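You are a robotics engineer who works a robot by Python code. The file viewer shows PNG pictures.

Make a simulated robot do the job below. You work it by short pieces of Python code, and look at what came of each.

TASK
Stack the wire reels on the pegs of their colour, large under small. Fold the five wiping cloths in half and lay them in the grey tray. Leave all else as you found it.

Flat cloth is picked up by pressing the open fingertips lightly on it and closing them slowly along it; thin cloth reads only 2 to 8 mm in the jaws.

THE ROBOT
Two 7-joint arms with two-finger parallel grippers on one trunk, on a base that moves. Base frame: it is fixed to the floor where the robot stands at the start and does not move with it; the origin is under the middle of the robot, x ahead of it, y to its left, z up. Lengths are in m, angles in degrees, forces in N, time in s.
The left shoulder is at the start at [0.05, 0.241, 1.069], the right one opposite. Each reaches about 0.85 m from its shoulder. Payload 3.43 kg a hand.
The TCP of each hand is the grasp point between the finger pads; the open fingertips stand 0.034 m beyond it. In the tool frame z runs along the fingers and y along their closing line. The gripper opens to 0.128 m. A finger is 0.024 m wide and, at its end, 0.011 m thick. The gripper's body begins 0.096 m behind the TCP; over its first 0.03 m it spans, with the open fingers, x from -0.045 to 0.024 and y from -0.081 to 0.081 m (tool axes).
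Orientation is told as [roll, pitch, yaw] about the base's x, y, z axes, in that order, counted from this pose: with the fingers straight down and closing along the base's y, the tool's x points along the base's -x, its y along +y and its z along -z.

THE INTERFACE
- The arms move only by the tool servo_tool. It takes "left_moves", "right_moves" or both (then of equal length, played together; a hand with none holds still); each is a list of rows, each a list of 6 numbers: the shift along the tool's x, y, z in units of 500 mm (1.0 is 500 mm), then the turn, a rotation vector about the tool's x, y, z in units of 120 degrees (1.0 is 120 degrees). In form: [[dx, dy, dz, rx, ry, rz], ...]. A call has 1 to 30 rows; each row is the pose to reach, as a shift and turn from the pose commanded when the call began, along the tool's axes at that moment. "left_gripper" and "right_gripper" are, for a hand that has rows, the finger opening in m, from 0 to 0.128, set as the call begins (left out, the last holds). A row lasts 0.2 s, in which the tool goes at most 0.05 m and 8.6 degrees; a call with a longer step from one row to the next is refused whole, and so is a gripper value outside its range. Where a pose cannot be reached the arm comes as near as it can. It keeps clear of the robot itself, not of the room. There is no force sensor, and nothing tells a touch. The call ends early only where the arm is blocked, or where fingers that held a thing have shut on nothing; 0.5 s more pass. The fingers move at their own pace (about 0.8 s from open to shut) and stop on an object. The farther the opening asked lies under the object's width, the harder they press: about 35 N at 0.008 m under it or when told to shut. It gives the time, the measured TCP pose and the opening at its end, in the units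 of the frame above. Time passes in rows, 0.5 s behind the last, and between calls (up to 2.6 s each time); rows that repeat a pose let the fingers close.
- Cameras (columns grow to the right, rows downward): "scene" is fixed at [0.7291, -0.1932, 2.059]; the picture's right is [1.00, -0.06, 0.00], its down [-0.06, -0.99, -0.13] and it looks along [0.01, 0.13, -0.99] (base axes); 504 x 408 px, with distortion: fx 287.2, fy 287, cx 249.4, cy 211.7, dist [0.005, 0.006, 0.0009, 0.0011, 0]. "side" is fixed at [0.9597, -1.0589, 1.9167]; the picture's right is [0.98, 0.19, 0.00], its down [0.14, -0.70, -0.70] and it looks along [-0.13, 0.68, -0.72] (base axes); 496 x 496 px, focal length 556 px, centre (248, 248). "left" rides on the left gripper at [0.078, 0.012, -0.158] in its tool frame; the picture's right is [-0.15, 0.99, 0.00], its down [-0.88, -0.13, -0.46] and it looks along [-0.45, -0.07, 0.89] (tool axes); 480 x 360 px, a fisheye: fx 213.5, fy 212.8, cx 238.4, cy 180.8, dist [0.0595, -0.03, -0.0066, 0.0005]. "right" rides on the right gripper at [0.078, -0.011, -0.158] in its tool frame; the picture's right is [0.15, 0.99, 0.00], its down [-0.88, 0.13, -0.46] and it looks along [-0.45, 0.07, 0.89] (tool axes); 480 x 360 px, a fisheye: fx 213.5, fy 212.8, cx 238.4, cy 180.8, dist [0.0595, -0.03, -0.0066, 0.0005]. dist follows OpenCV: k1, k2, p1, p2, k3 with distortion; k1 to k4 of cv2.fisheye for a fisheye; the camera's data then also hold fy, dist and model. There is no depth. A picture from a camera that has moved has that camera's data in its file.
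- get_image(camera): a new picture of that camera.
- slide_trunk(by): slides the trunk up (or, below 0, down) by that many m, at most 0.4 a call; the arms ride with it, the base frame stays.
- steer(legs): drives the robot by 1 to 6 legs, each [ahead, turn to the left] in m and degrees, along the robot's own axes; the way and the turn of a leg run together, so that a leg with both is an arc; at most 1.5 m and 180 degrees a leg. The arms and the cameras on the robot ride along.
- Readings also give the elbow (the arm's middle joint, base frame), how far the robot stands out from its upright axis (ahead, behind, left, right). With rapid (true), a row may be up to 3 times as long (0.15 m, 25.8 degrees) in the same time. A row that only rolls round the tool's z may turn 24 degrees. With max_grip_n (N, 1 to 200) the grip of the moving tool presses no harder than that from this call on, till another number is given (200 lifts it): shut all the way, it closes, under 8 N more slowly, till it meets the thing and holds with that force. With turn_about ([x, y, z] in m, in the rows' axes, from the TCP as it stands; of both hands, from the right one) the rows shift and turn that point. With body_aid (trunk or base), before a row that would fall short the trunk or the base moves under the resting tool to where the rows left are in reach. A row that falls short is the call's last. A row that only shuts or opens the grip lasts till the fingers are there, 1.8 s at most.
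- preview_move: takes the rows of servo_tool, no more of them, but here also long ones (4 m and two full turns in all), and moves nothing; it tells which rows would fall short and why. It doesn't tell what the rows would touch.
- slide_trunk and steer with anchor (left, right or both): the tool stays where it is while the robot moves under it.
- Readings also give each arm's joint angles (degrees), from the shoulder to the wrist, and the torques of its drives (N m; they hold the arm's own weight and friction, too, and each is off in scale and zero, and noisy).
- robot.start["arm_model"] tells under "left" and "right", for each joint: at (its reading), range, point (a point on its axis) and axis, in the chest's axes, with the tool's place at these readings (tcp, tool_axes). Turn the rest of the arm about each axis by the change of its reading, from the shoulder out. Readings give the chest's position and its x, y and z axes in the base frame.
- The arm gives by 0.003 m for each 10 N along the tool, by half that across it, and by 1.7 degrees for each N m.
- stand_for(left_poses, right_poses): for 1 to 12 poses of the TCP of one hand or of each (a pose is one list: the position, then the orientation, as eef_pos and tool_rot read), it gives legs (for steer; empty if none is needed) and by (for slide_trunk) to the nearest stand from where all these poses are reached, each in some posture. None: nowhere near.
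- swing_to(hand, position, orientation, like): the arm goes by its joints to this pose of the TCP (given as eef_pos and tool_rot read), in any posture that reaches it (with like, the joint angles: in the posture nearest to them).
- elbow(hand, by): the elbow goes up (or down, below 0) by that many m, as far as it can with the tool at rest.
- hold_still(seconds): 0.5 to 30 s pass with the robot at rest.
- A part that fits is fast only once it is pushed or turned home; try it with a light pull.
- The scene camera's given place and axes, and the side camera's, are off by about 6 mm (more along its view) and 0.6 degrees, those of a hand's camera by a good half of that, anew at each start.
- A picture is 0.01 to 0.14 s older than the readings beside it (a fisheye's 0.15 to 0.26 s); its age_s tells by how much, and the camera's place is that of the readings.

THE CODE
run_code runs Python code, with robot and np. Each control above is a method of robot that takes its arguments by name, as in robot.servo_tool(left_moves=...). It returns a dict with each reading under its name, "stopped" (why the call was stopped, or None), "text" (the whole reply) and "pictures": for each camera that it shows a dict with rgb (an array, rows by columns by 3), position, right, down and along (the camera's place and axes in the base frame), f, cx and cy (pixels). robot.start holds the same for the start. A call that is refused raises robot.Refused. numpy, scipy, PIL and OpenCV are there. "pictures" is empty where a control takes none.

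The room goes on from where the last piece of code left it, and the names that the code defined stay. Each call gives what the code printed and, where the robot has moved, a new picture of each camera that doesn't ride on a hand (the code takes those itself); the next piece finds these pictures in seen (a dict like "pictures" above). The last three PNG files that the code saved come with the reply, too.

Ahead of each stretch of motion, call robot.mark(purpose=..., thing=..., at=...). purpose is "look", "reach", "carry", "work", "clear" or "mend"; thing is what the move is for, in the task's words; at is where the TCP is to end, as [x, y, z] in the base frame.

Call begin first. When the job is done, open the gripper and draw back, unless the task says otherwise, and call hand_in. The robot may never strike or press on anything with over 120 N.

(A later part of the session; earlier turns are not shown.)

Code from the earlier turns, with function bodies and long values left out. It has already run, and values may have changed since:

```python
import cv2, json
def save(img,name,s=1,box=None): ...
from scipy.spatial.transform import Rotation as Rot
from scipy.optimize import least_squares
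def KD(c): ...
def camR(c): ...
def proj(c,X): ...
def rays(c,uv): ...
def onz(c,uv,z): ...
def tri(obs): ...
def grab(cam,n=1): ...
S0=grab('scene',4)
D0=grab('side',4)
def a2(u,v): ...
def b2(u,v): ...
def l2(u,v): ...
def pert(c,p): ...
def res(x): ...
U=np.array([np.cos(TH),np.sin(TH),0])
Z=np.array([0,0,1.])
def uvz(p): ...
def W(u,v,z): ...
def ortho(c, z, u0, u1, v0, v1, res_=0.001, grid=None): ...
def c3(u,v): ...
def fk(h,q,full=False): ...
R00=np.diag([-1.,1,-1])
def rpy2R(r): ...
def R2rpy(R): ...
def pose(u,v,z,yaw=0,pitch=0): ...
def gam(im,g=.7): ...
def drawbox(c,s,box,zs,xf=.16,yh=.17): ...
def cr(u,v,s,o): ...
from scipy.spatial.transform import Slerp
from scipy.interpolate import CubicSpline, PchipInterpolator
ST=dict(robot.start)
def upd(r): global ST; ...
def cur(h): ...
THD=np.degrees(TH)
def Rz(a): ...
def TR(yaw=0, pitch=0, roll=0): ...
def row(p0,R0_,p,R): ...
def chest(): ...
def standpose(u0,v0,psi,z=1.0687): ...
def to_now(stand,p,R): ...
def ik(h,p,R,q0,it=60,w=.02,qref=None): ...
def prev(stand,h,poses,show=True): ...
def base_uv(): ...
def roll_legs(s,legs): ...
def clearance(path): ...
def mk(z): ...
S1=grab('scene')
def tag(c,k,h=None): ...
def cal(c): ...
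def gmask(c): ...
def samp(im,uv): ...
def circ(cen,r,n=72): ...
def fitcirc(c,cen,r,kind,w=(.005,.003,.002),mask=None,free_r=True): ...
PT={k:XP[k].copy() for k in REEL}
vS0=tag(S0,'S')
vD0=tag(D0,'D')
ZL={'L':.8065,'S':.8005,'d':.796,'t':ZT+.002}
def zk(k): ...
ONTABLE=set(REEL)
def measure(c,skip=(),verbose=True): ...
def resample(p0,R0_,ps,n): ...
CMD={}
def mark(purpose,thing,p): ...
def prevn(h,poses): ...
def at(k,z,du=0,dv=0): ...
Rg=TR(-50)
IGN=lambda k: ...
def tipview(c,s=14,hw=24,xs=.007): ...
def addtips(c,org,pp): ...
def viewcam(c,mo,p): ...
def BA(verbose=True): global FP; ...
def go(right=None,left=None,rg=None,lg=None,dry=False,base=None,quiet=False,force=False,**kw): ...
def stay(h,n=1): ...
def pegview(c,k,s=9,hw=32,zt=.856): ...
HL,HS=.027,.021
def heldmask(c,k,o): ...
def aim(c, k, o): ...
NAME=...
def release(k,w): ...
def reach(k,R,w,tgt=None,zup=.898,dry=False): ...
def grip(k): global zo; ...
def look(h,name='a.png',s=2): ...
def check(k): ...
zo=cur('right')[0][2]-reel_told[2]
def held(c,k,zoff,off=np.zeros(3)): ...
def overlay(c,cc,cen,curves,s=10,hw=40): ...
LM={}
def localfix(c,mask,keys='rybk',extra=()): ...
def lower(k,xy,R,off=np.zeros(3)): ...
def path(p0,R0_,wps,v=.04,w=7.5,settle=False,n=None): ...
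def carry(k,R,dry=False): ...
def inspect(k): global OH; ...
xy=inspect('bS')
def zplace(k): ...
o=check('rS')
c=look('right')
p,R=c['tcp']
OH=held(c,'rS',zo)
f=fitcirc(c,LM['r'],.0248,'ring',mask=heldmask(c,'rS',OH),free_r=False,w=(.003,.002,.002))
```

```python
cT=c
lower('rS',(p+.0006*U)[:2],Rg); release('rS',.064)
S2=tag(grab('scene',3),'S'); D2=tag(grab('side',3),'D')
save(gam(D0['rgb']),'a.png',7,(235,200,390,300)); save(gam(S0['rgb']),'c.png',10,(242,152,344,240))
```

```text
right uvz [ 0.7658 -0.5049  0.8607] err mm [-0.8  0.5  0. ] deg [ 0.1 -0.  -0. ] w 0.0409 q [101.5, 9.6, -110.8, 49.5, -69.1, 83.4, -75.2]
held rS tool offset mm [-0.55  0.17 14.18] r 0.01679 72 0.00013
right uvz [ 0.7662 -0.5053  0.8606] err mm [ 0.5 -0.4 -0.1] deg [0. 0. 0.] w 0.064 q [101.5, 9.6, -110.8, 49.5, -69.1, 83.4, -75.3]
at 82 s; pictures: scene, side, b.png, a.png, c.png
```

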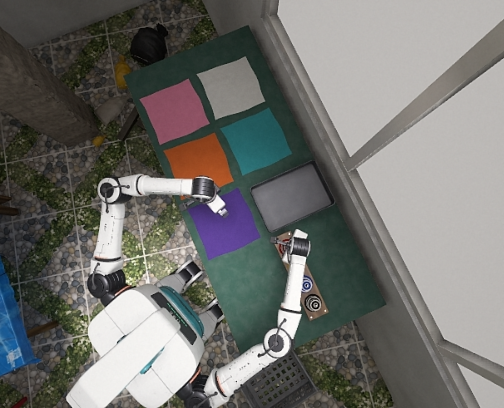

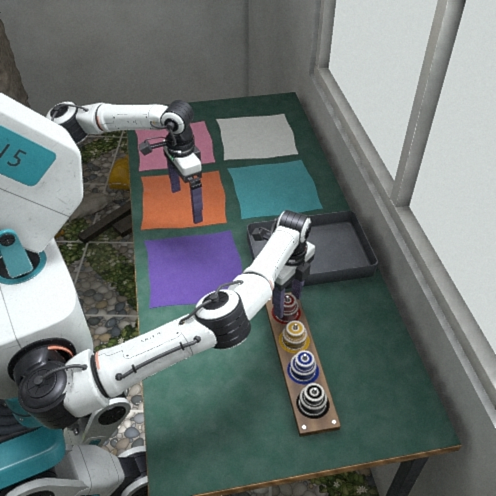

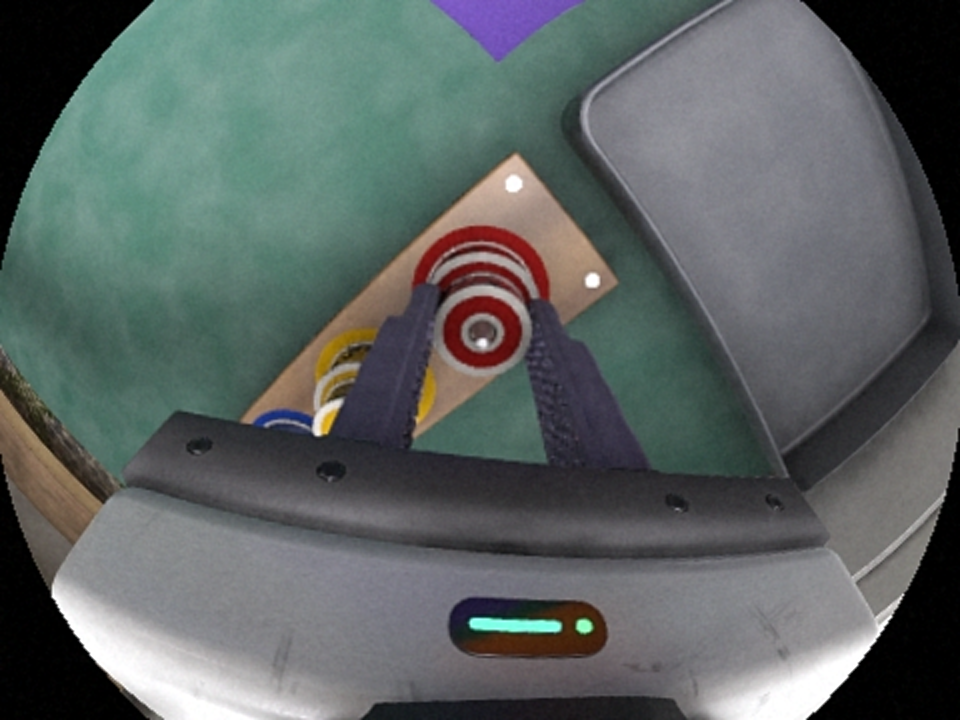

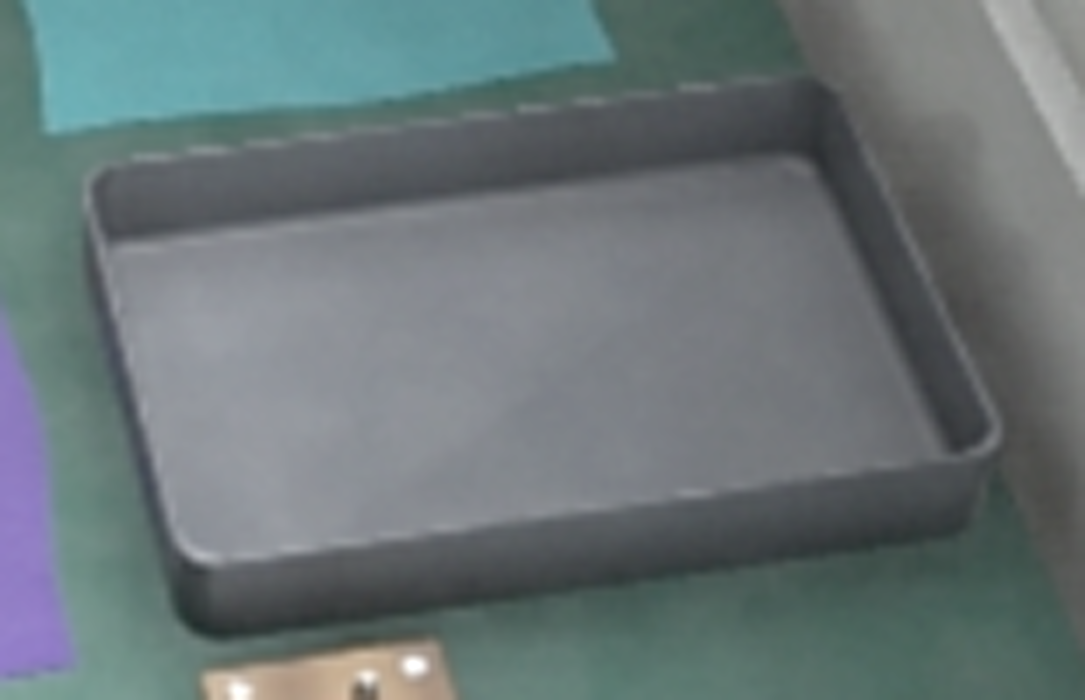

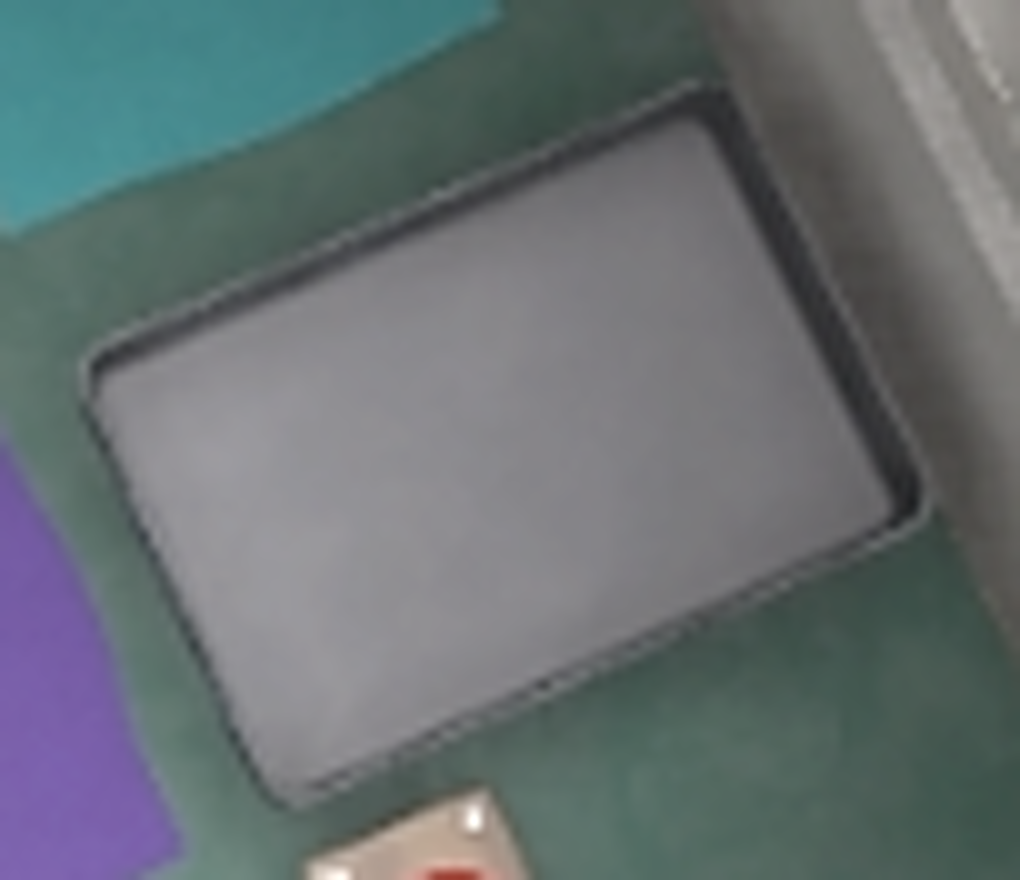

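```python
Sc=cal(vS0); Dc=cal(vD0)
for a,b in [((88,362),(92,172)),((722,82),(825,78)),((930,505),(997,447)),((285,803),(190,560))]:
    X,e=tri([(Sc,cr(*a,10,(242,152))),(Dc,cr(*b,7,(235,200)))]); print('rim',uvz(X),e)
for a in [(100,390),(700,118),(893,515),(300,785)]: print('floor',uvz(onz(Sc,cr(*a,10,(242,152)),.782)[0]))
print('floor D',uvz(onz(Dc,cr(400,210,7,(235,200)),.782)[0]),uvz(onz(Dc,cr(880,300,7,(235,200)),.782)[0]))
ZC=.7795
def cloth_outline(c,cen,z=ZC,half=.16,res_=.001,thr=None):
    u,v=cen; im=ortho(cal(c),z,u-half,u+half,v-half,v+half,res_)
    lab=cv2.cvtColor(cv2.GaussianBlur(im,(0,0),1),cv2.COLOR_RGB2LAB).astype(float); n=im.shape[0]
    ref=np.median(lab[n//2-40:n//2+40,n//2-40:n//2+40].reshape(-1,3),0)
    wgt=np.array([.35,1,1]); dist=np.linalg.norm((lab-ref)*wgt,axis=-1)
    ring=dist[n//2-40:n//2+40][:,[n//2-140,n//2+140]]
    m=(dist<(thr or np.median(ring)/2)).astype(np.uint8); m=cv2.morphologyEx(m,cv2.MORPH_OPEN,np.ones((3,3)))
    nl,lb=cv2.connectedComponents(m); m=(lb==np.bincount(lb[n//2-40:n//2+40,n//2-40:n//2+40].ravel())[1:].argmax()+1).astype(np.uint8)
    ct=max(cv2.findContours(m,cv2.RETR_EXTERNAL,cv2.CHAIN_APPROX_NONE)[0],key=len)[:,0]
    P_=np.c_[u+half-ct[:,1]*res_,v+half-ct[:,0]*res_]
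    cv2.drawContours(im,[ct],-1,(255,255,0),1)
    q=P_-P_.mean(0); cs_=np.array([P_[np.argmax(q@d_)] for d_ in([-1,1],[1,1],[1,-1],[-1,-1])])
    return dict(P=P_,corners=cs_,im=im,area=cv2.contourArea(ct)*res_**2)
CL={'purple':(.552,-.292),'orange':(.553,0),'pink':(.552,.29),'teal':(.845,0),'white':(.845,.29)}
OUT={}; ims=[]
for k,cen in CL.items():
    o=cloth_outline(vS0 if k in('purple',) else tag(S1,'S'),cen); OUT[k]=o; ims.append(o['im'][:320,:320]); print(k,o['corners'].round(4).tolist(),round(o['area'],4))
save(np.vstack([np.hstack(ims[:3]),np.hstack(ims[3:]+[ims[0]*0])]),'a.png')
```

```text
rim [ 0.7257 -0.2042  0.8284] [array([-0.12,  0.04]), array([ 0.2 , -0.02])]
rim [ 1.0349 -0.2044  0.8276] [array([ 0.01, -0.  ]), array([-0.02,  0.  ])]
rim [ 1.0352 -0.4125  0.8236] [array([ 0.04, -0.01]), array([-0.07,  0.02])]
rim [ 0.7229 -0.4148  0.8281] [array([-0.17,  0.05]), array([ 0.29, -0.03])]
floor [ 0.7303 -0.2092  0.782 ]
floor [ 1.0339 -0.2066  0.782 ]
floor [ 1.0321 -0.4086  0.782 ]
floor [ 0.7374 -0.4091  0.782 ]
floor D [ 0.8564 -0.2026  0.782 ] [ 1.0364 -0.2908  0.782 ]
purple [[0.432, -0.167], [0.677, -0.171], [0.675, -0.415], [0.43, -0.412]] 0.0617
orange [[0.439, 0.13], [0.683, 0.113], [0.673, -0.128], [0.429, -0.088]] 0.0612
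pink [[0.429, 0.413], [0.679, 0.414], [0.68, 0.168], [0.432, 0.169]] 0.0626
teal [[0.719, 0.123], [0.967, 0.122], [0.97, -0.122], [0.72, -0.127]] 0.0623
white [[0.725, 0.422], [0.975, 0.41], [0.966, 0.162], [0.715, 0.174]] 0.0626
at 82 s; pictures: a.png
```

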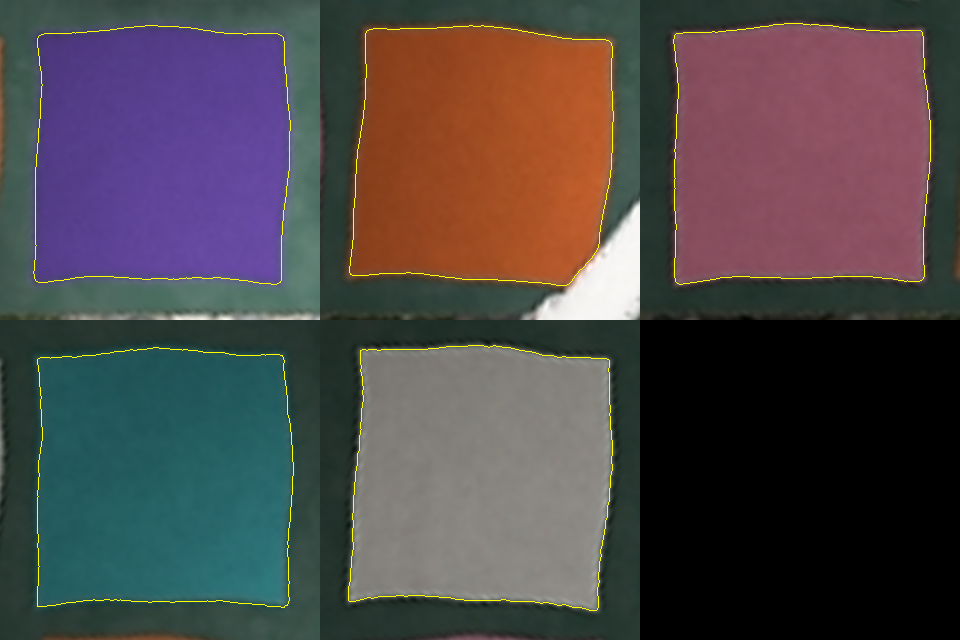

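```python
def chestbox(c,s,box,zs,poly):
    cp,Rc_=chest()
    im=cv2.resize(gam(c['rgb'])[box[1]:box[3],box[0]:box[2]],None,fx=s,fy=s,interpolation=cv2.INTER_CUBIC)
    for z,col in zip(zs,[(255,0,0),(0,255,0),(0,0,255)]):
        cs_=np.array([np.r_[cp[:2],z]+Rc_@[a,b,0] for a,b in poly])
        L=np.concatenate([np.linspace(cs_[i],cs_[i+1],30) for i in range(len(poly)-1)])
        p=(proj(cal(c),L)-box[:2]+.5)*s-.5
        cv2.polylines(im,[p.astype(np.int32)],False,col,1)
    return im
poly=[(-.1,-.195),(.08,-.195),(.11,-.13),(.11,.13),(.08,.195),(-.1,.195)]
save(chestbox(D2,5,(0,260,170,496),(.6,.77,.9),poly),'a.png')
cl=look('left',None); save(gam(ortho(cal(cl),ZC,.39,.72,-.45,.16,.0005)),'b.png')
save(chestbox(cl,4,(80,0,330,80),(.6,.77,.9),poly),'c.png')
```

```text
at 82 s; pictures: a.png, b.png, c.png
```

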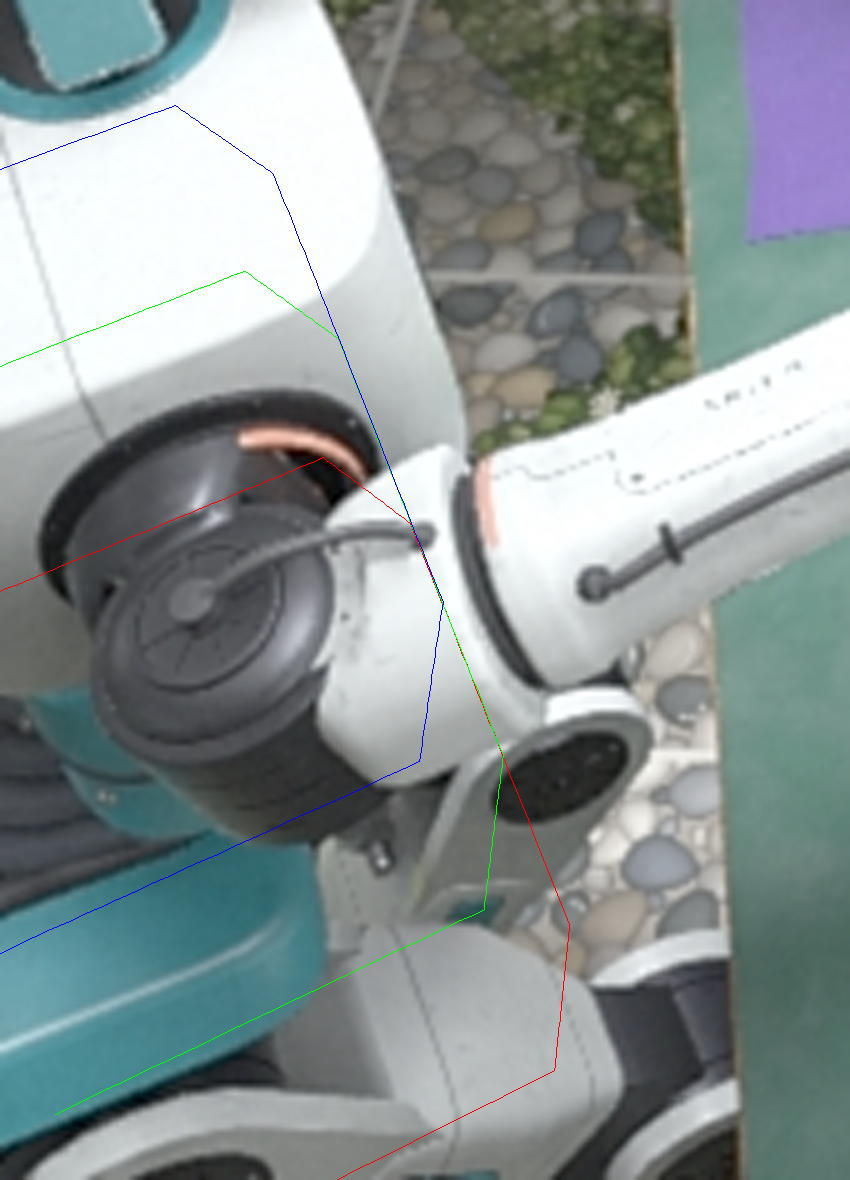

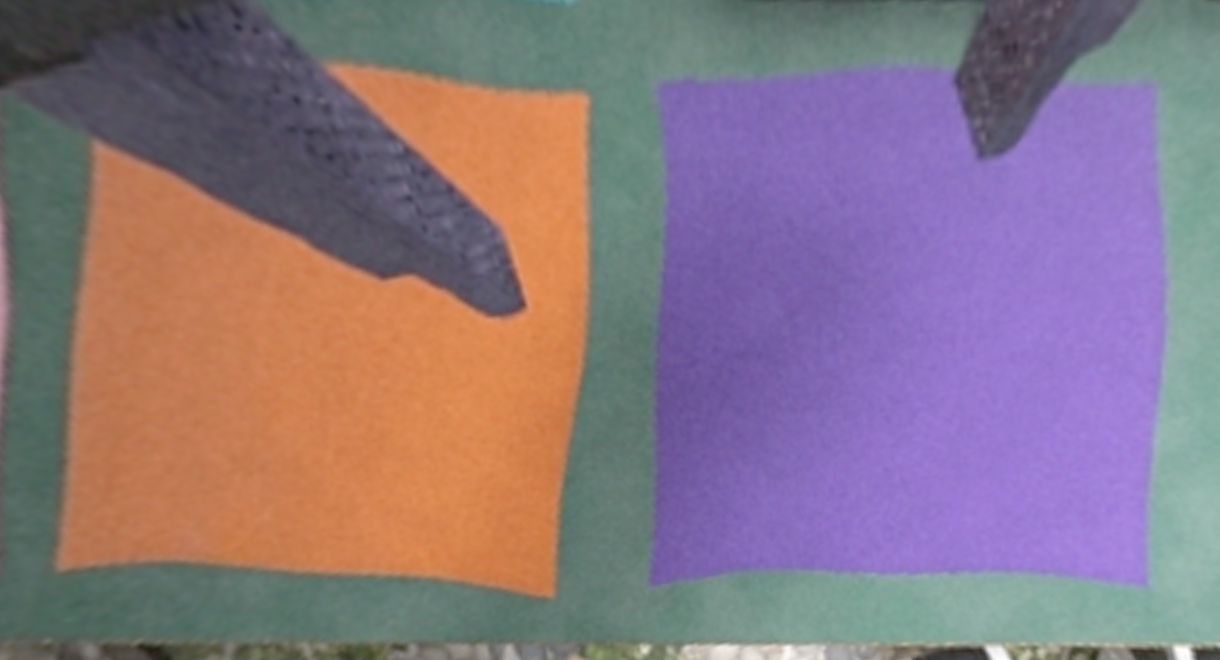

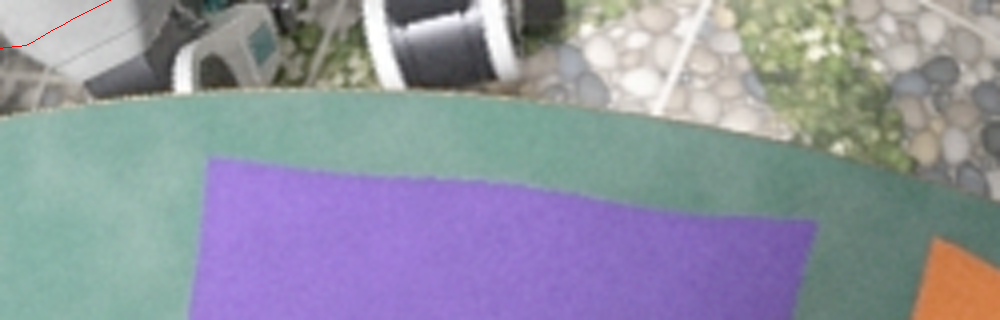

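```python
def P6(p,R): return [float(t) for t in np.r_[p,R2rpy(R)]]
for u in (.76,.8,.83,.86,.89,.92,.95,1.0):
    r=robot.stand_for(left_poses=[P6(W(u,-.2,.813),TR(0))],right_poses=[P6(W(u,-.4,.813),TR(0))])
    if r['legs'] is None: print(u,None); continue
    print(u,r['legs'],r['by'],roll_legs(base_uv(),r['legs'])[-1] if r['legs'] else 'here')
```

```text
0.76 [[0.0, 45.0], [0.2121, 0.0], [0.0, -60.0]] 0.0 [ 0.2508 -0.3997  3.2747]
0.8 [[0.0, 45.0], [0.2121, 0.0], [0.0, -60.0]] 0.0 [ 0.2508 -0.3997  3.2747]
0.83 [[0.0, 45.0], [0.2121, 0.0], [0.0, -60.0]] 0.0 [ 0.2508 -0.3997  3.2747]
0.86 None
0.89 None
0.92 None
0.95 None
1.0 None
at 82 s; pictures: scene, side
```

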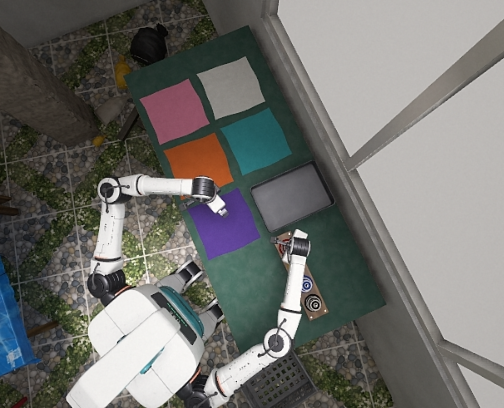

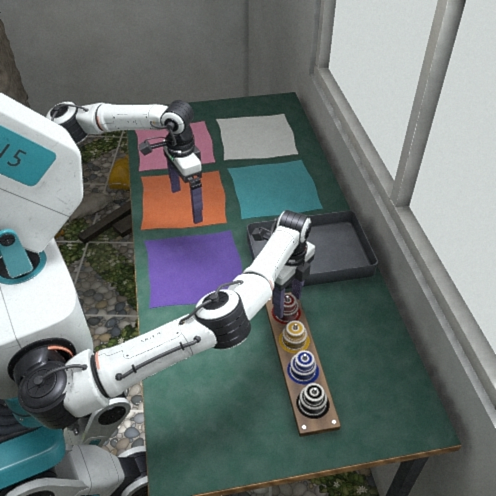

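```python
rng=np.random.default_rng(0); got=set()
for i in range(60):
    u=rng.uniform(.84,1.02); v=rng.uniform(-.7,.3); h=['left','right'][i%2]
    r=robot.stand_for(**{h+'_poses':[P6(W(u,v,.85),TR(90 if h=='left' else -90))]})
    if r['legs']: s=roll_legs(base_uv(),r['legs'])[-1]; got.add((round(s[0],3),round(s[1],2),round(s[2]),r['by']))
for g in sorted(got): print(g)
```

```text
(np.float64(0.155), np.float64(-0.59), 48, 0.0)
(np.float64(0.155), np.float64(-0.59), 78, 0.0)
(np.float64(0.156), np.float64(-0.11), 48, 0.0)
(np.float64(0.179), np.float64(-0.66), -72, -0.1)
(np.float64(0.179), np.float64(-0.66), -42, 0.0)
(np.float64(0.179), np.float64(-0.66), 78, 0.0)
(np.float64(0.18), np.float64(-0.42), -42, 0.0)
(np.float64(0.18), np.float64(-0.42), 78, 0.0)
(np.float64(0.18), np.float64(-0.19), -42, 0.0)
(np.float64(0.181), np.float64(0.05), -42, 0.0)
(np.float64(0.181), np.float64(0.05), 78, 0.0)
(np.float64(0.203), np.float64(-0.49), -72, -0.1)
(np.float64(0.203), np.float64(-0.49), 78, -0.1)
(np.float64(0.204), np.float64(-0.26), -72, -0.1)
(np.float64(0.204), np.float64(-0.26), 78, -0.1)
(np.float64(0.204), np.float64(-0.02), -72, -0.1)
(np.float64(0.204), np.float64(-0.02), 78, -0.1)
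(np.float64(0.205), np.float64(0.22), -72, -0.1)
(np.float64(0.205), np.float64(0.22), 78, -0.1)
(np.float64(0.228), np.float64(-0.09), -12, 0.0)
at 82 s; pictures: scene, side
```

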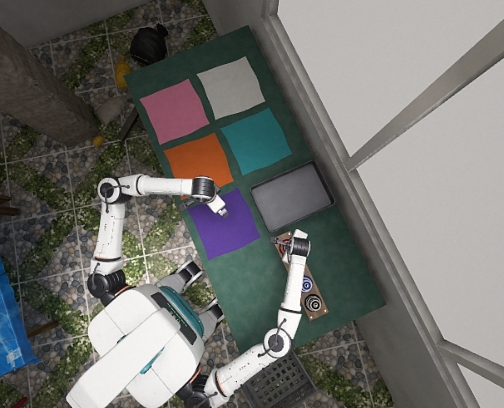

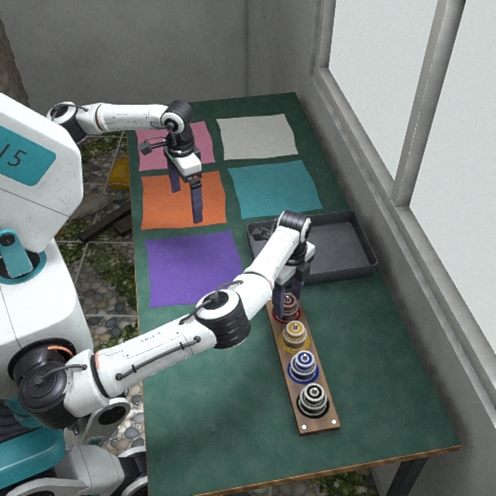

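```python
def segd(a,b,c,d):
    s=np.linspace(0,1,9)[:,None]; P_=a+(b-a)*s; e=d-c; t=np.clip((P_-c)@e/max(e@e,1e-12),0,1)[:,None]
    return np.linalg.norm(P_-(c+t*e),axis=1).min()
def armgeo(h,stand,p,R,phi=22):
    c,Rc_=stand; sg=1 if h=='left' else -1
    S=c+Rc_@[.05,sg*.241,0]; Wp=p-.236*R[:,2]; d=Wp-S; L=np.linalg.norm(d); e=d/L; Lc=min(L,.611)
    a=(.311**2-.3006**2+Lc**2)/(2*Lc); rr=np.sqrt(max(.311**2-a*a,0))
    o=np.cross(Z,e)*sg; o/=np.linalg.norm(o); up=np.cross(e,o)*sg
    E=S+a*e+rr*(o*np.cos(np.radians(phi))+up*np.sin(np.radians(phi)))
    T=lambda x,y,z: p+R@[x,y,z]
    caps=[(S,E,.045),(E,Wp,.037),(Wp,Wp,.052),(Wp,T(0,0,-.16),.042),(T(0,-.055,-.125),T(0,.055,-.125),.033),(T(-.03,0,-.115),T(-.03,0,-.13),.022),(T(.04,0,-.165),T(.078,sg*.011,-.158),.022),(T(0,0,-.1),T(0,0,.02),.02)]
    return L,caps
def torso_d(stand,caps):
    c,Rc_=stand; m=1
    for a,b,r in caps[2:]:
        for P_ in (a,b):
            q=Rc_.T@(P_-c); dx=max(q[0]-.10,0); dy=max(abs(q[1])-.12,0); m=min(m,np.hypot(dx,dy)-.055-r)
    return m
def pairgeo(stand,pl,pr):
    Ll,cl_=armgeo('left',stand,*pl); Lr,cr_=armgeo('right',stand,*pr)
    m=min(segd(a,b,c,d)-r1-r2 for a,b,r1 in cl_ for c,d,r2 in cr_)
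    return Ll,Lr,m,min(torso_d(stand,cl_),torso_d(stand,cr_))
def HR(ang,pitch,roll,camfar=True):
    # ang: heading of the fold line toward the left hand (table frame); pitch>0: fingertips lean toward the left hand's end; roll>0: fingertips lean to the right of that heading
    return Rz(THD+ang)@Rot.from_euler('x',-roll,degrees=True).as_matrix()@Rot.from_euler('y',-pitch,degrees=True).as_matrix()@Rz(180 if camfar else 0)@R00
def pair(cen,ang,pl,rl,pr,rr,half=.088,rcamfar=True):
    dvec=Rz(THD+ang)[:,0]; Rl=HR(ang,pl,rl); Rr=HR(ang,pr,rr,rcamfar); c=W(*cen)
    return (c+half*dvec-.034*Rl[:,2],Rl),(c-half*dvec-.034*Rr[:,2],Rr)
print(uvz(HR(0,20,0)[:,2]),uvz(HR(0,0,20)[:,2]),uvz(HR(0,0,0)[:,0]))
import itertools
best=[]
for psi,v0,pit,rl,rr in itertools.product((-10,-15,-20,-25,-30),(-.1,-.15,-.2,-.25),(10,15,20),(15,25,35),(0,10)):
    u0=clearance(np.array([[0,0,psi]]))-.022; st=standpose(u0,v0,psi)
    g=np.array([pairgeo(st,*pair(cen,0,pit,rl,pit,rr)) for cen in((.865,-.385,.91),(.865,-.27,.79))])
    if g[:,:2].max()<.597: best.append((pit,-round(g[:,2].min(),3),psi,round(u0,3),v0,rl,rr,g[:,0].max().round(3),g[:,1].max().round(3)))
best.sort()
for pit in(10,15,20):
    for b in [b for b in best if b[0]==pit][:14]: print(*b)
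```

```text
[ 0.342  -0.     -0.9397] [ 0.     -0.342  -0.9397] [ 1. -0.  0.]
10 -0.063 -25 0.217 -0.2 35 0 0.592 0.594
10 -0.063 -20 0.224 -0.25 35 0 0.588 0.586
15 -0.069 -30 0.205 -0.15 35 0 0.583 0.59
15 -0.069 -25 0.217 -0.25 35 0 0.553 0.589
15 -0.069 -25 0.217 -0.2 35 0 0.571 0.573
15 -0.069 -25 0.217 -0.15 35 0 0.593 0.56
15 -0.069 -20 0.224 -0.25 35 0 0.567 0.565
15 -0.069 -20 0.224 -0.2 35 0 0.586 0.547
15 -0.069 -15 0.232 -0.25 35 0 0.581 0.539
15 -0.069 -10 0.241 -0.25 35 0 0.594 0.512
15 -0.057 -25 0.217 -0.25 25 0 0.57 0.589
15 -0.057 -25 0.217 -0.2 25 0 0.591 0.573
15 -0.057 -25 0.217 -0.2 35 10 0.571 0.588
15 -0.057 -25 0.217 -0.15 35 10 0.593 0.571
15 -0.057 -20 0.224 -0.25 25 0 0.584 0.565
15 -0.057 -20 0.224 -0.25 35 10 0.567 0.584
20 -0.074 -30 0.205 -0.25 35 0 0.524 0.597
20 -0.074 -30 0.205 -0.2 35 0 0.542 0.581
20 -0.074 -30 0.205 -0.15 35 0 0.565 0.569
20 -0.074 -30 0.205 -0.1 35 0 0.59 0.567
20 -0.074 -25 0.217 -0.25 35 0 0.533 0.569
20 -0.074 -25 0.217 -0.2 35 0 0.552 0.551
20 -0.074 -25 0.217 -0.15 35 0 0.575 0.538
20 -0.074 -20 0.224 -0.25 35 0 0.547 0.545
20 -0.074 -20 0.224 -0.2 35 0 0.567 0.526
20 -0.074 -20 0.224 -0.15 35 0 0.591 0.512
20 -0.074 -15 0.232 -0.25 35 0 0.561 0.519
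20 -0.074 -15 0.232 -0.2 35 0 0.581 0.499
20 -0.074 -10 0.241 -0.25 35 0 0.574 0.492
20 -0.074 -10 0.241 -0.2 35 0 0.595 0.471
at 82 s; pictures: none, as the robot has not moved
```

```python
def path2(wl,wr,v=.042,w=8.,settle=False,start=None,n=None,lin=False):
    (pl,Rl),(pr,Rr)=start or (cur('left'),cur('right'))
    A=[[(pl,Rl)]+list(wl),[(pr,Rr)]+list(wr)]; m=len(wl)
    d=[max(max(np.linalg.norm(a[i+1][0]-a[i][0])/v,np.degrees(Rot.from_matrix(a[i][1].T@a[i+1][1]).magnitude())/w) for a in A)+1e-3 for i in range(m)]
    t=np.r_[0,np.cumsum(d)]
    from scipy.interpolate import interp1d
    sp=[(interp1d(t,uvz(np.array([q[0] for q in a])),axis=0) if lin else PchipInterpolator(t,uvz(np.array([q[0] for q in a])))) for a in A]
    sl=[Slerp(t,Rot.from_matrix([q[1] for q in a])) for a in A]
    tt=np.linspace(0,t[-1],400); ds=np.zeros(399)+1e-9
    for s1,s2 in zip(sp,sl):
        Rd=s2(tt); ds=np.maximum(ds,np.maximum(np.linalg.norm(np.diff(s1(tt),axis=0),axis=1)/v,np.degrees((Rd[:-1].inv()*Rd[1:]).magnitude())/w))
    s_=np.r_[0,np.cumsum(ds)]; L=s_[-1]
    if n is None: n=max(3,int(np.ceil(L+(1.9 if settle else 1.0))))
    wt=np.ones(n); wt[0]=.6
    if settle: wt[-2]=.45; wt[-1]=.05
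    else: wt[-1]=.4
    ti=np.clip(np.interp(np.cumsum(wt)/wt.sum()*L,s_,tt),0,t[-1])
    return [[(W(*q),R) for q,R in zip(s1(ti),s2(ti).as_matrix())] for s1,s2 in zip(sp,sl)]
def unwrapped(p0,R0_,ps):
    # rows whose rotation vectors stay continuous past 180 degrees
    out=[]; prev_=np.zeros(3)
    for p,R in ps:
        rv=Rot.from_matrix(R0_.T@R).as_rotvec(); a=np.linalg.norm(rv)
        if a>1e-6:
            alt=rv-2*np.pi*rv/a
            if np.linalg.norm(alt-prev_)<np.linalg.norm(rv-prev_): rv=alt
        prev_=rv; out.append([float(t) for t in np.r_[R0_.T@(p-p0)/.5,np.degrees(rv)/120]])
    return out
def geo(L_,R_,stand=None):
    g=np.array([pairgeo(stand or chest(),a,b) for a,b in zip(L_,R_)])
    print('n',len(g),'reach L %.3f R %.3f, gap arms %.3f (row %d), torso %.3f'%(g[:,0].max(),g[:,1].max(),g[:,2].min(),g[:,2].argmin()+1,g[:,3].min()))
def prev2(L_,R_,stand=None):
    if stand is not None: L_=[to_now(stand,*q) for q in L_]; R_=[to_now(stand,*q) for q in R_]
    t=robot.preview_move(left_moves=unwrapped(*cur('left'),L_),right_moves=unwrapped(*cur('right'),R_))['text']; print(t); return t
def inchest(x,y,z,yaw,stand=None):
    c_,Rc_=stand or chest(); p=c_+Rc_@[x,y,0]; p[2]=z; return p,Rc_@Rz(yaw)@R00
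def midline(o,ang,half=.088):
    # pinch line of a flat cloth from its outline: centre and heading
    P_=o['P']; cs_=o['corners']; cen=cs_.mean(0)
    e1=(cs_[1]-cs_[0])+(cs_[2]-cs_[3]); e2=(cs_[0]-cs_[3])+(cs_[1]-cs_[2])
    a=(np.arctan2(e1[1],e1[0])+np.arctan2(e2[1],e2[0])-np.pi/2)/2+np.radians(ang)
    d_=np.array([np.cos(a),np.sin(a)]); n_=np.array([-d_[1],d_[0]]); s=(P_-cen)@d_; t=(P_-cen)@n_
    ss=np.linspace(-.105,.105,15); mid=[(t[(abs(s-k)<.006)&(t>0)].mean()+t[(abs(s-k)<.006)&(t<0)].mean())/2 for k in ss]
    b,c0=np.polyfit(ss,mid,1); k=(abs(t)<.015); s0=(s[k&(s>0)].mean()+s[k&(s<0)].mean())/2
    return cen+n_*c0+d_*s0,np.degrees(a+b),np.round(np.array(mid)*1e3,1)
OUT['orange']=cloth_outline(D2,CL['orange']) if False else OUT['orange']
cenP,angP,mid=midline(OUT['purple'],0); print(cenP,angP,mid)
T=standpose(.217,-.19,-25)
p0,R0_=cur('right')
def toT(q): # a pose held now, as it will stand after the drive
    c_,Rc_=chest(); M=T[1]@Rc_.T; return T[0]+M@(q[0]-c_),M@q[1]
wl=[inchest(.49,.23,.975,12),inchest(.47,.21,.975,85)]; wr=[(p0+[0,0,.05],R0_@Rz(8)),inchest(.33,-.12,.95,-145)]
A=path2(wl,wr); geo(*A)
hov=pair((*cenP,.83),angP,5,0,5,0); pin=pair((*cenP,.78),angP,5,0,5,0)
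B=path2([hov[0],pin[0]],[hov[1],pin[1]],start=(toT(wl[-1]),toT(wr[-1]))); geo(*B,T)
up=pair((*cenP,.93),angP,5,0,5,0); ov=pair((.865,-.385,.945),0,12,30,12,5); dn=pair((.865,-.27,.79),0,12,35,12,10)
C=path2([up[0],ov[0],dn[0]],[up[1],ov[1],dn[1]],start=pin); geo(*C,T)
Ls=A[0][3::4]+[to_now(T,*q) for q in B[0][1::3]+[pin[0]]+C[0][1::2]+[dn[0]]]; Rs=A[1][3::4]+[to_now(T,*q) for q in B[1][1::3]+[pin[1]]+C[1][1::2]+[dn[1]]]
print(len(Ls)); prev2(Ls,Rs)
```

```text
[ 0.56   -0.2934] -1.6585307756730863 [ 0.4  0.2  0.2 -0.2 -0.9 -1.7 -2.4 -3.3 -3.8 -4.5 -4.7 -3.9 -3.7 -2.2 -0.7]
n 13 reach L 0.466 R 0.575, gap arms 0.157 (row 11), torso 0.110
n 17 reach L 0.442 R 0.329, gap arms 0.023 (row 9), torso 0.045
n 18 reach L 0.601 R 0.597, gap arms 0.033 (row 5), torso 0.045
20
right hand would fall short: row 18, 19, 20 (row 18: the arm would meet the robot's body; short by 0.038 m and 1.0 degrees; no clear posture reaches the last pose from here; it does with the tool turned by [13.0, -6.0, 3.0] degrees about the base axes; with body_aid the robot looks for a place from which the rows are in reach)
at 82 s; pictures: scene, side
```

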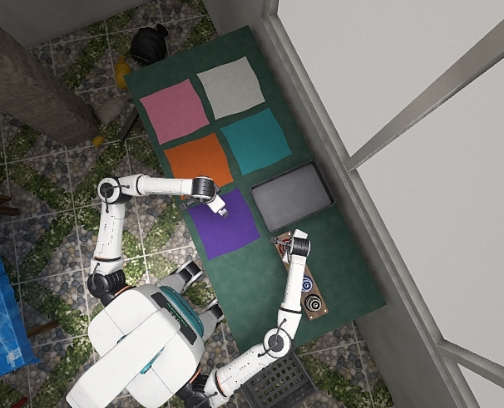

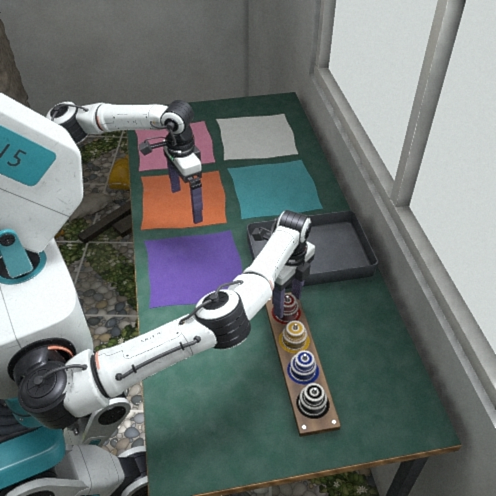

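```python
c_,Rc_=chest(); S=c_+Rc_@[.05,-.241,0]
def probe(L,a,dz=0):
    ps=[]
    for f in (.3,.6,.8,1):
        aa=np.radians(13+(a-13)*f); LL=.57+(L-.57)*f
        wp=S+Rc_@[np.sqrt(LL**2-dz**2)*np.cos(aa),np.sqrt(LL**2-dz**2)*np.sin(aa),dz]; ps.append((wp-[0,0,.236],Rc_@Rz(-90)@R00))
    l=[inchest(.4,.5,.975,0)]*4
    t=robot.preview_move(left_moves=unwrapped(*cur('left'),l),right_moves=unwrapped(*cur('right'),ps))['text']
    return t.startswith('every'),t
for dz in (0,.1):
  for L in (.605,.595,.58,.56,.53,.5,.45,.4,.35):
    lo,hi=5,80
    for _ in range(6):
        m=(lo+hi)/2
        ok,t=probe(L,m,dz)
        if ok: lo=m
        else: hi=m; tb=t
    half=np.degrees(np.arccos(min(1,(.311**2-.3006**2+L*L)/(2*L*.311))))
    print(dz,L,round(lo,1),'upper arm inward',round(lo-half,1),tb[30:130])
```

```text
0 0.605 28.4 upper arm inward 20.2 ow 4 (row 4: the arm would meet the robot's body; short by 0.006 m and 0.0 degrees; no clear posture
0 0.595 34.3 upper arm inward 21.1 ow 4 (row 4: the arm would meet the robot's body; short by 0.019 m and 0.0 degrees; no clear posture
0 0.58 39.0 upper arm inward 20.8 ow 4 (row 4: the arm would meet the robot's body; short by 0.006 m and 0.0 degrees; no clear posture
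0 0.56 44.8 upper arm inward 21.6 ow 4 (row 4: the arm would meet the robot's body; short by 0.013 m and 0.0 degrees; no clear posture
0 0.53 50.7 upper arm inward 21.3 ow 4 (row 4: the arm would meet the robot's body; short by 0.012 m and 0.0 degrees; no clear posture
0 0.5 55.4 upper arm inward 20.9 ow 4 (row 4: the arm would meet the robot's body; short by 0.007 m and 0.0 degrees; no clear posture
0 0.45 62.4 upper arm inward 20.7 ow 4 (row 4: the arm would meet the robot's body; short by 0.005 m and 0.0 degrees; no clear posture
0 0.4 67.1 upper arm inward 19.1 ow 4 (row 4: the arm would meet the robot's body; short by 0.005 m and 0.0 degrees; no clear posture
0 0.35 63.6 upper arm inward 9.9 ow 4 (row 4: the arm would meet the robot's body; short by 0.004 m and 0.0 degrees; no clear posture
0.1 0.605 29.6 upper arm inward 21.3 ow 4 (row 4: the arm would meet the robot's body; short by 0.012 m and 0.0 degrees; the last pose is
0.1 0.595 34.3 upper arm inward 21.1 ow 4 (row 4: the arm would meet the robot's body; short by 0.017 m and 0.0 degrees; the last pose is
0.1 0.58 39.0 upper arm inward 20.8 ow 4 (row 4: the arm would meet the robot's body; short by 0.018 m and 0.0 degrees; no clear posture
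0.1 0.56 44.8 upper arm inward 21.6 ow 4 (row 4: the arm would meet the robot's body; short by 0.009 m and 0.0 degrees; the last pose is
0.1 0.53 50.7 upper arm inward 21.3 ow 4 (row 4: the arm would meet the robot's body; short by 0.012 m and 0.0 degrees; the last pose is
0.1 0.5 56.6 upper arm inward 22.1 ow 4 (row 4: the arm would meet the robot's body; short by 0.02 m and 0.0 degrees; no clear posture 
0.1 0.45 63.6 upper arm inward 21.9 ow 4 (row 4: the arm would meet the robot's body; short by 0.009 m and 0.0 degrees; no clear posture
0.1 0.4 64.8 upper arm inward 16.7 ow 4 (row 4: the arm would meet the robot's body; short by 0.005 m and 0.0 degrees; the last pose is
0.1 0.35 61.2 upper arm inward 7.5 ow 4 (row 4: the arm would meet the robot's body; short by 0.008 m and 0.0 degrees; the last pose is
at 82 s; pictures: scene, side
```

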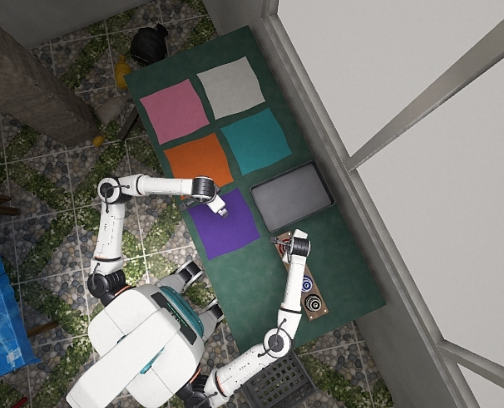

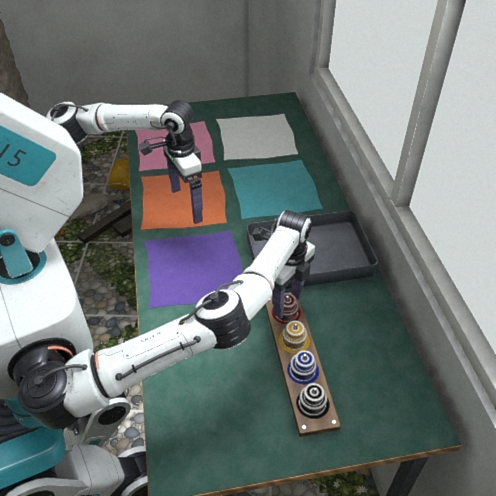

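```python
def inward(h,stand,p,R):
    c,Rc_=stand; sg=1 if h=='left' else -1
    d=Rc_.T@(p-.236*R[:,2]-c)-[.05,sg*.241,0]; L=np.linalg.norm(d)
    return np.degrees(np.arcsin(-sg*d[1]/L))-np.degrees(np.arccos(min(1,(.311**2-.3006**2+L*L)/(2*L*.311))))
def pairgeo(stand,pl,pr):
    Ll,cl_=armgeo('left',stand,*pl); Lr,cr_=armgeo('right',stand,*pr)
    m=min(segd(a,b,c,d)-r1-r2 for a,b,r1 in cl_ for c,d,r2 in cr_)
    return Ll,Lr,m,min(torso_d(stand,cl_),torso_d(stand,cr_)),inward('left',stand,*pl),inward('right',stand,*pr)
def geo(L_,R_,stand=None):
    g=np.array([pairgeo(stand or chest(),a,b) for a,b in zip(L_,R_)])
    print('n',len(g),'reach L %.3f R %.3f, gap arms %.3f (row %d), torso %.3f, inward L %.0f R %.0f'%(g[:,0].max(),g[:,1].max(),g[:,2].min(),g[:,2].argmin()+1,g[:,3].min(),g[:,4].max(),g[:,5].max()))
best=[]
for psi,v0,pit,rl,rr in itertools.product((-5,-10,-15,-20,-25),(-.13,-.16,-.19,-.22,-.25,-.28),(10,15,20),(25,35),(0,15)):
    u0=clearance(np.array([[0,0,psi]]))-.022; st=standpose(u0,v0,psi)
    g=np.array([pairgeo(st,*pair(cen,0,pit,rl,pit,rr)) for cen in((.86,-.385,.91),(.86,-.26,.79))])
    sc=min((.6-g[:,:2].max())/.015,(20-g[:,4:].max())/6,(g[:,2].min())/.025)
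    best.append((pit,-round(sc,2),psi,round(u0,3),v0,rl,rr,g[:,0].max().round(3),g[:,1].max().round(3),g[:,2].min().round(3),g[:,4].max().round(),g[:,5].max().round()))
best.sort()
for pit in(10,15,20):
    for b in [b for b in best if b[0]==pit][:10]: print(*b)
```

```text
10 -0.21 -15 0.232 -0.25 35 0 0.597 0.559 0.063 -8.0 16.0
10 -0.0 -10 0.241 -0.28 35 0 0.6 0.546 0.063 -3.0 13.0
10 0.15 -20 0.224 -0.22 35 0 0.594 0.574 0.063 -12.0 21.0
10 0.25 -25 0.217 -0.16 35 0 0.604 0.582 0.063 -7.0 21.0
10 0.37 -20 0.224 -0.19 35 0 0.606 0.564 0.063 -3.0 16.0
10 0.41 -15 0.232 -0.28 25 0 0.603 0.573 0.057 -4.0 22.0
10 0.41 -15 0.232 -0.28 35 0 0.587 0.573 0.063 -14.0 22.0
10 0.51 -15 0.232 -0.22 35 0 0.608 0.547 0.063 1.0 11.0
10 0.65 -10 0.241 -0.25 35 0 0.61 0.532 0.063 6.0 7.0
10 0.65 -10 0.241 -0.25 35 15 0.61 0.566 0.049 6.0 21.0
15 -1.42 -10 0.241 -0.28 35 0 0.579 0.526 0.069 -10.0 10.0
15 -1.13 -15 0.232 -0.25 35 0 0.576 0.539 0.069 -13.0 13.0
15 -0.95 -20 0.224 -0.19 35 0 0.586 0.542 0.069 -11.0 12.0
15 -0.84 -15 0.232 -0.22 35 0 0.587 0.526 0.069 -7.0 8.0
15 -0.74 -10 0.241 -0.25 35 0 0.589 0.512 0.069 -4.0 5.0
15 -0.66 -25 0.217 -0.16 35 0 0.584 0.56 0.069 -14.0 16.0
15 -0.62 -5 0.251 -0.28 35 0 0.591 0.499 0.069 -1.0 2.0
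15 -0.62 -5 0.251 -0.28 35 15 0.591 0.538 0.045 -1.0 15.0
15 -0.55 -20 0.224 -0.22 35 0 0.573 0.553 0.069 -17.0 17.0
15 -0.51 -20 0.224 -0.22 25 0 0.592 0.553 0.057 -7.0 17.0
20 -2.13 -15 0.232 -0.22 35 0 0.568 0.506 0.074 -11.0 5.0
20 -2.05 -10 0.241 -0.25 35 0 0.569 0.492 0.074 -9.0 3.0
20 -1.97 -5 0.251 -0.28 35 0 0.57 0.48 0.074 -6.0 1.0
20 -1.95 -10 0.241 -0.28 35 0 0.558 0.507 0.074 -14.0 8.0
20 -1.92 -20 0.224 -0.19 35 0 0.567 0.521 0.074 -14.0 8.0
20 -1.68 -10 0.241 -0.28 25 0 0.575 0.507 0.051 -6.0 8.0
20 -1.56 -15 0.232 -0.25 25 0 0.574 0.519 0.051 -9.0 11.0
20 -1.56 -15 0.232 -0.25 35 0 0.556 0.519 0.074 -17.0 11.0
20 -1.31 -25 0.217 -0.16 35 0 0.566 0.538 0.074 -17.0 12.0
20 -1.25 -20 0.224 -0.16 35 0 0.581 0.512 0.074 -8.0 4.0
at 82 s; pictures: none, as the robot has not moved
```

```python
for st_ in [(.222,-.2,-19),(.21,-.21,-19)]:
    T=standpose(*st_)
    A=path2(wl,wr)
    hov=pair((*cenP,.83),angP,10,0,10,0); pin=pair((*cenP,.78),angP,10,0,10,0)
    B=path2([hov[0],pin[0]],[hov[1],pin[1]],start=(toT(wl[-1]),toT(wr[-1]))); geo(*B,T)
    up=pair((*cenP,.93),angP,10,0,10,0); ov=pair((.86,-.385,.945),0,18,33,18,3); dn=pair((.86,-.26,.79),0,18,35,18,8)
    C=path2([up[0],ov[0],dn[0]],[up[1],ov[1],dn[1]],start=pin); geo(*C,T)
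    Ls=A[0][3::4]+[to_now(T,*q) for q in B[0][1::3]+[pin[0]]+C[0][1::2]+[dn[0]]]; Rs=A[1][3::4]+[to_now(T,*q) for q in B[1][1::3]+[pin[1]]+C[1][1::2]+[dn[1]]]
    prev2(Ls,Rs)
```

```text
n 17 reach L 0.441 R 0.324, gap arms 0.024 (row 9), torso 0.014, inward L -17 R -8
n 18 reach L 0.586 R 0.545, gap arms 0.028 (row 6), torso 0.014, inward L -8 R 16
every row is in reach
n 17 reach L 0.441 R 0.325, gap arms 0.024 (row 9), torso 0.022, inward L -19 R -7
n 18 reach L 0.592 R 0.560, gap arms 0.028 (row 6), torso 0.022, inward L -8 R 20
every row is in reach
at 82 s; pictures: scene, side
```

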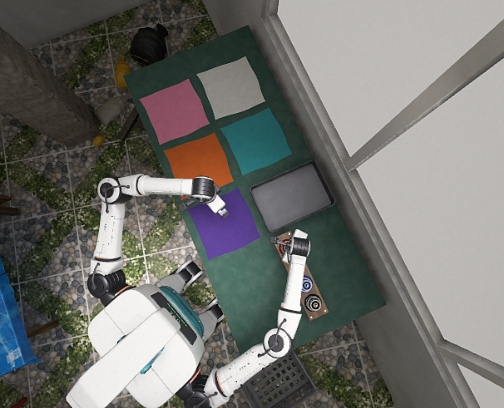

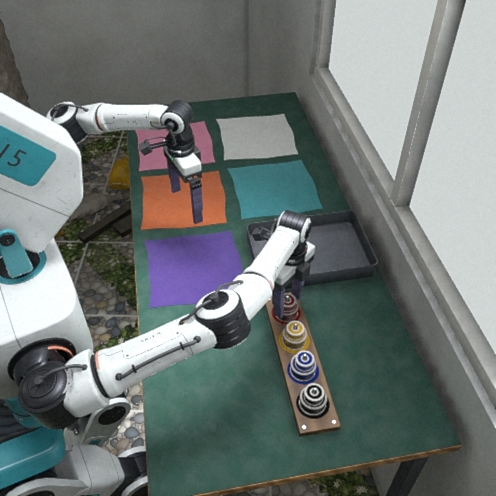

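```python
def base_uv():
    c_,Rc_=chest(); p=uvz(c_); return np.array([p[0],p[1],np.degrees(np.arctan2(Rc_[1,0],Rc_[0,0]))-THD])
def go2(LR,lg=None,rg=None,dry=False,base=None,force=False,**kw):
    bl=(base or {}).get('left') or cur('left'); br=(base or {}).get('right') or cur('right')
    a=dict(left_moves=unwrapped(*bl,LR[0]),right_moves=unwrapped(*br,LR[1]))
    t=robot.preview_move(**a)['text']
    if dry: geo(*LR); print(t); return t
    if not t.startswith('every row is in reach') and not force: raise RuntimeError(t)
    if lg is not None: a['left_gripper']=float(lg)
    if rg is not None: a['right_gripper']=float(rg)
    r=upd(robot.servo_tool(**a,**kw))
    for h,ps in zip(('left','right'),LR):
        CMD[h]=ps[-1]; p,R=cur(h)
        print(h,'tip',uvz(p+.034*R[:,2]),'err mm',np.round(uvz(p-ps[-1][0])*1e3,1),'deg',np.round(np.degrees(Rot.from_matrix(R@ps[-1][1].T).magnitude()),1),'w',ST[h+'_gripper_width'],'q',ST[h+'_joint angles'])
    extra={k:v for k,v in r.items() if k not in robot.start and not IGN(k)}
    if r['stopped'] or extra: print('STOPPED',r['stopped'],extra)
    return r
def drive(legs):
    pth=roll_legs(base_uv(),legs); print('legs',np.round(legs,3).tolist(),'clearance %.3f'%clearance(pth),'aim',pth[-1])
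    assert clearance(pth)>.015
    r=upd(robot.steer(legs=[[float(a),float(b)] for a,b in legs]))
    print('at',base_uv(),'z',ST['chest position'][2],'t',ST['time'],r['stopped'],{k:v for k,v in r.items() if k not in robot.start and not IGN(k)})
mark('clear',NAME['rS'],wr[-1][0]); go2(A,lg=.05)
s=base_uv(); mk=lambda z:[[0,93-s[2]],[z[0],0],[z[1],-112]]
z=least_squares(lambda z:roll_legs(s,mk(z))[-1,:2]-[.218,-.195],[.4,.1]).x
mark('reach','purple wiping cloth',toT(wr[-1])[0]); drive(mk(z))
```

```text
left tip [ 0.5377 -0.2421  0.9415] err mm [-0.2  0.1  0.5] deg 0.2 w 0.0502 q [113.0, 42.1, -95.8, 94.2, -72.2, 98.2, -42.3]
right tip [ 0.5071 -0.599   0.916 ] err mm [-0.1  0.2  0. ] deg 0.2 w 0.064 q [136.9, 33.6, -116.0, 123.0, -55.5, 73.7, 40.2]
legs [[0.0, 74.919], [0.334, 0.0], [0.117, -112.0]] clearance 0.027 aim [  0.218  -0.195 -19.   ]
at [  0.2226  -0.1931 -19.9131] z 1.0687 t 95.5 None {}
at 96 s; pictures: scene, side
```

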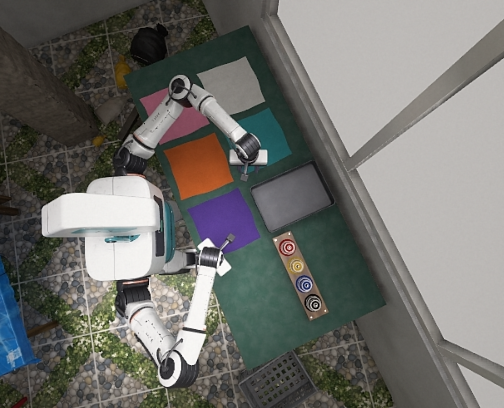

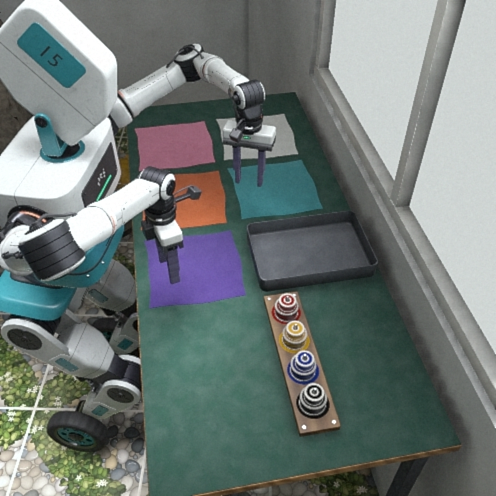

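```python
S3=tag(grab('scene',3),'S'); OUT['orange']=cloth_outline(S3,CL['orange']); print(OUT['orange']['corners'],OUT['orange']['area'])
def descend(cen,ang,pit,ztip,via=(),half=.088):
    P=lambda z: pair((*cen,z),ang,pit,0,pit,0,half)
    a,b=P(ztip+.05),P(ztip+.008)
    L_,R_=path2([q[0] for q in via]+[a[0],b[0]],[q[1] for q in via]+[a[1],b[1]])
    for dz in(.003,0): q=P(ztip+dz); L_.append(q[0]); R_.append(q[1])
    return L_,R_
B=descend(cenP,angP,10,.7805); go2(B,dry=True)
mark('reach','purple wiping cloth',B[1][-1][0]); tq0={h:np.array(ST[h+'_joint torques']) for h in('left','right')}
go2(B,rg=.05)
print(ST['left_joint torques'],ST['right_joint torques'],ST['chest position'])
cl=look('left','a.png'); cr_=look('right','b.png')
```

```text
[[ 0.441  0.129]
 [ 0.683  0.112]
 [ 0.673 -0.128]
 [ 0.425 -0.114]] 0.0615145
n 19 reach L 0.441 R 0.325, gap arms 0.024 (row 9), torso 0.016, inward L -17 R -9
every row is in reach
left tip [ 0.6478 -0.2957  0.783 ] err mm [-0.3  0.2  2.5] deg 0.3 w 0.0502 q [108.8, 15.8, -114.2, 106.0, -87.4, 70.1, 105.9]
right tip [ 0.4716 -0.2904  0.7838] err mm [-0.5  0.4  3.3] deg 0.2 w 0.0495 q [139.9, -6.3, -124.9, 133.0, -79.8, 34.0, 103.6]
[6.29, 0.05, 3.7, -1.57, 0.04, -0.49, 0.12] [5.77, 1.87, 1.09, -1.74, 0.05, -0.24, -0.08] [0.2766, -0.0995, 1.0687]
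at 100 s; pictures: scene, side, a.png, b.png
```

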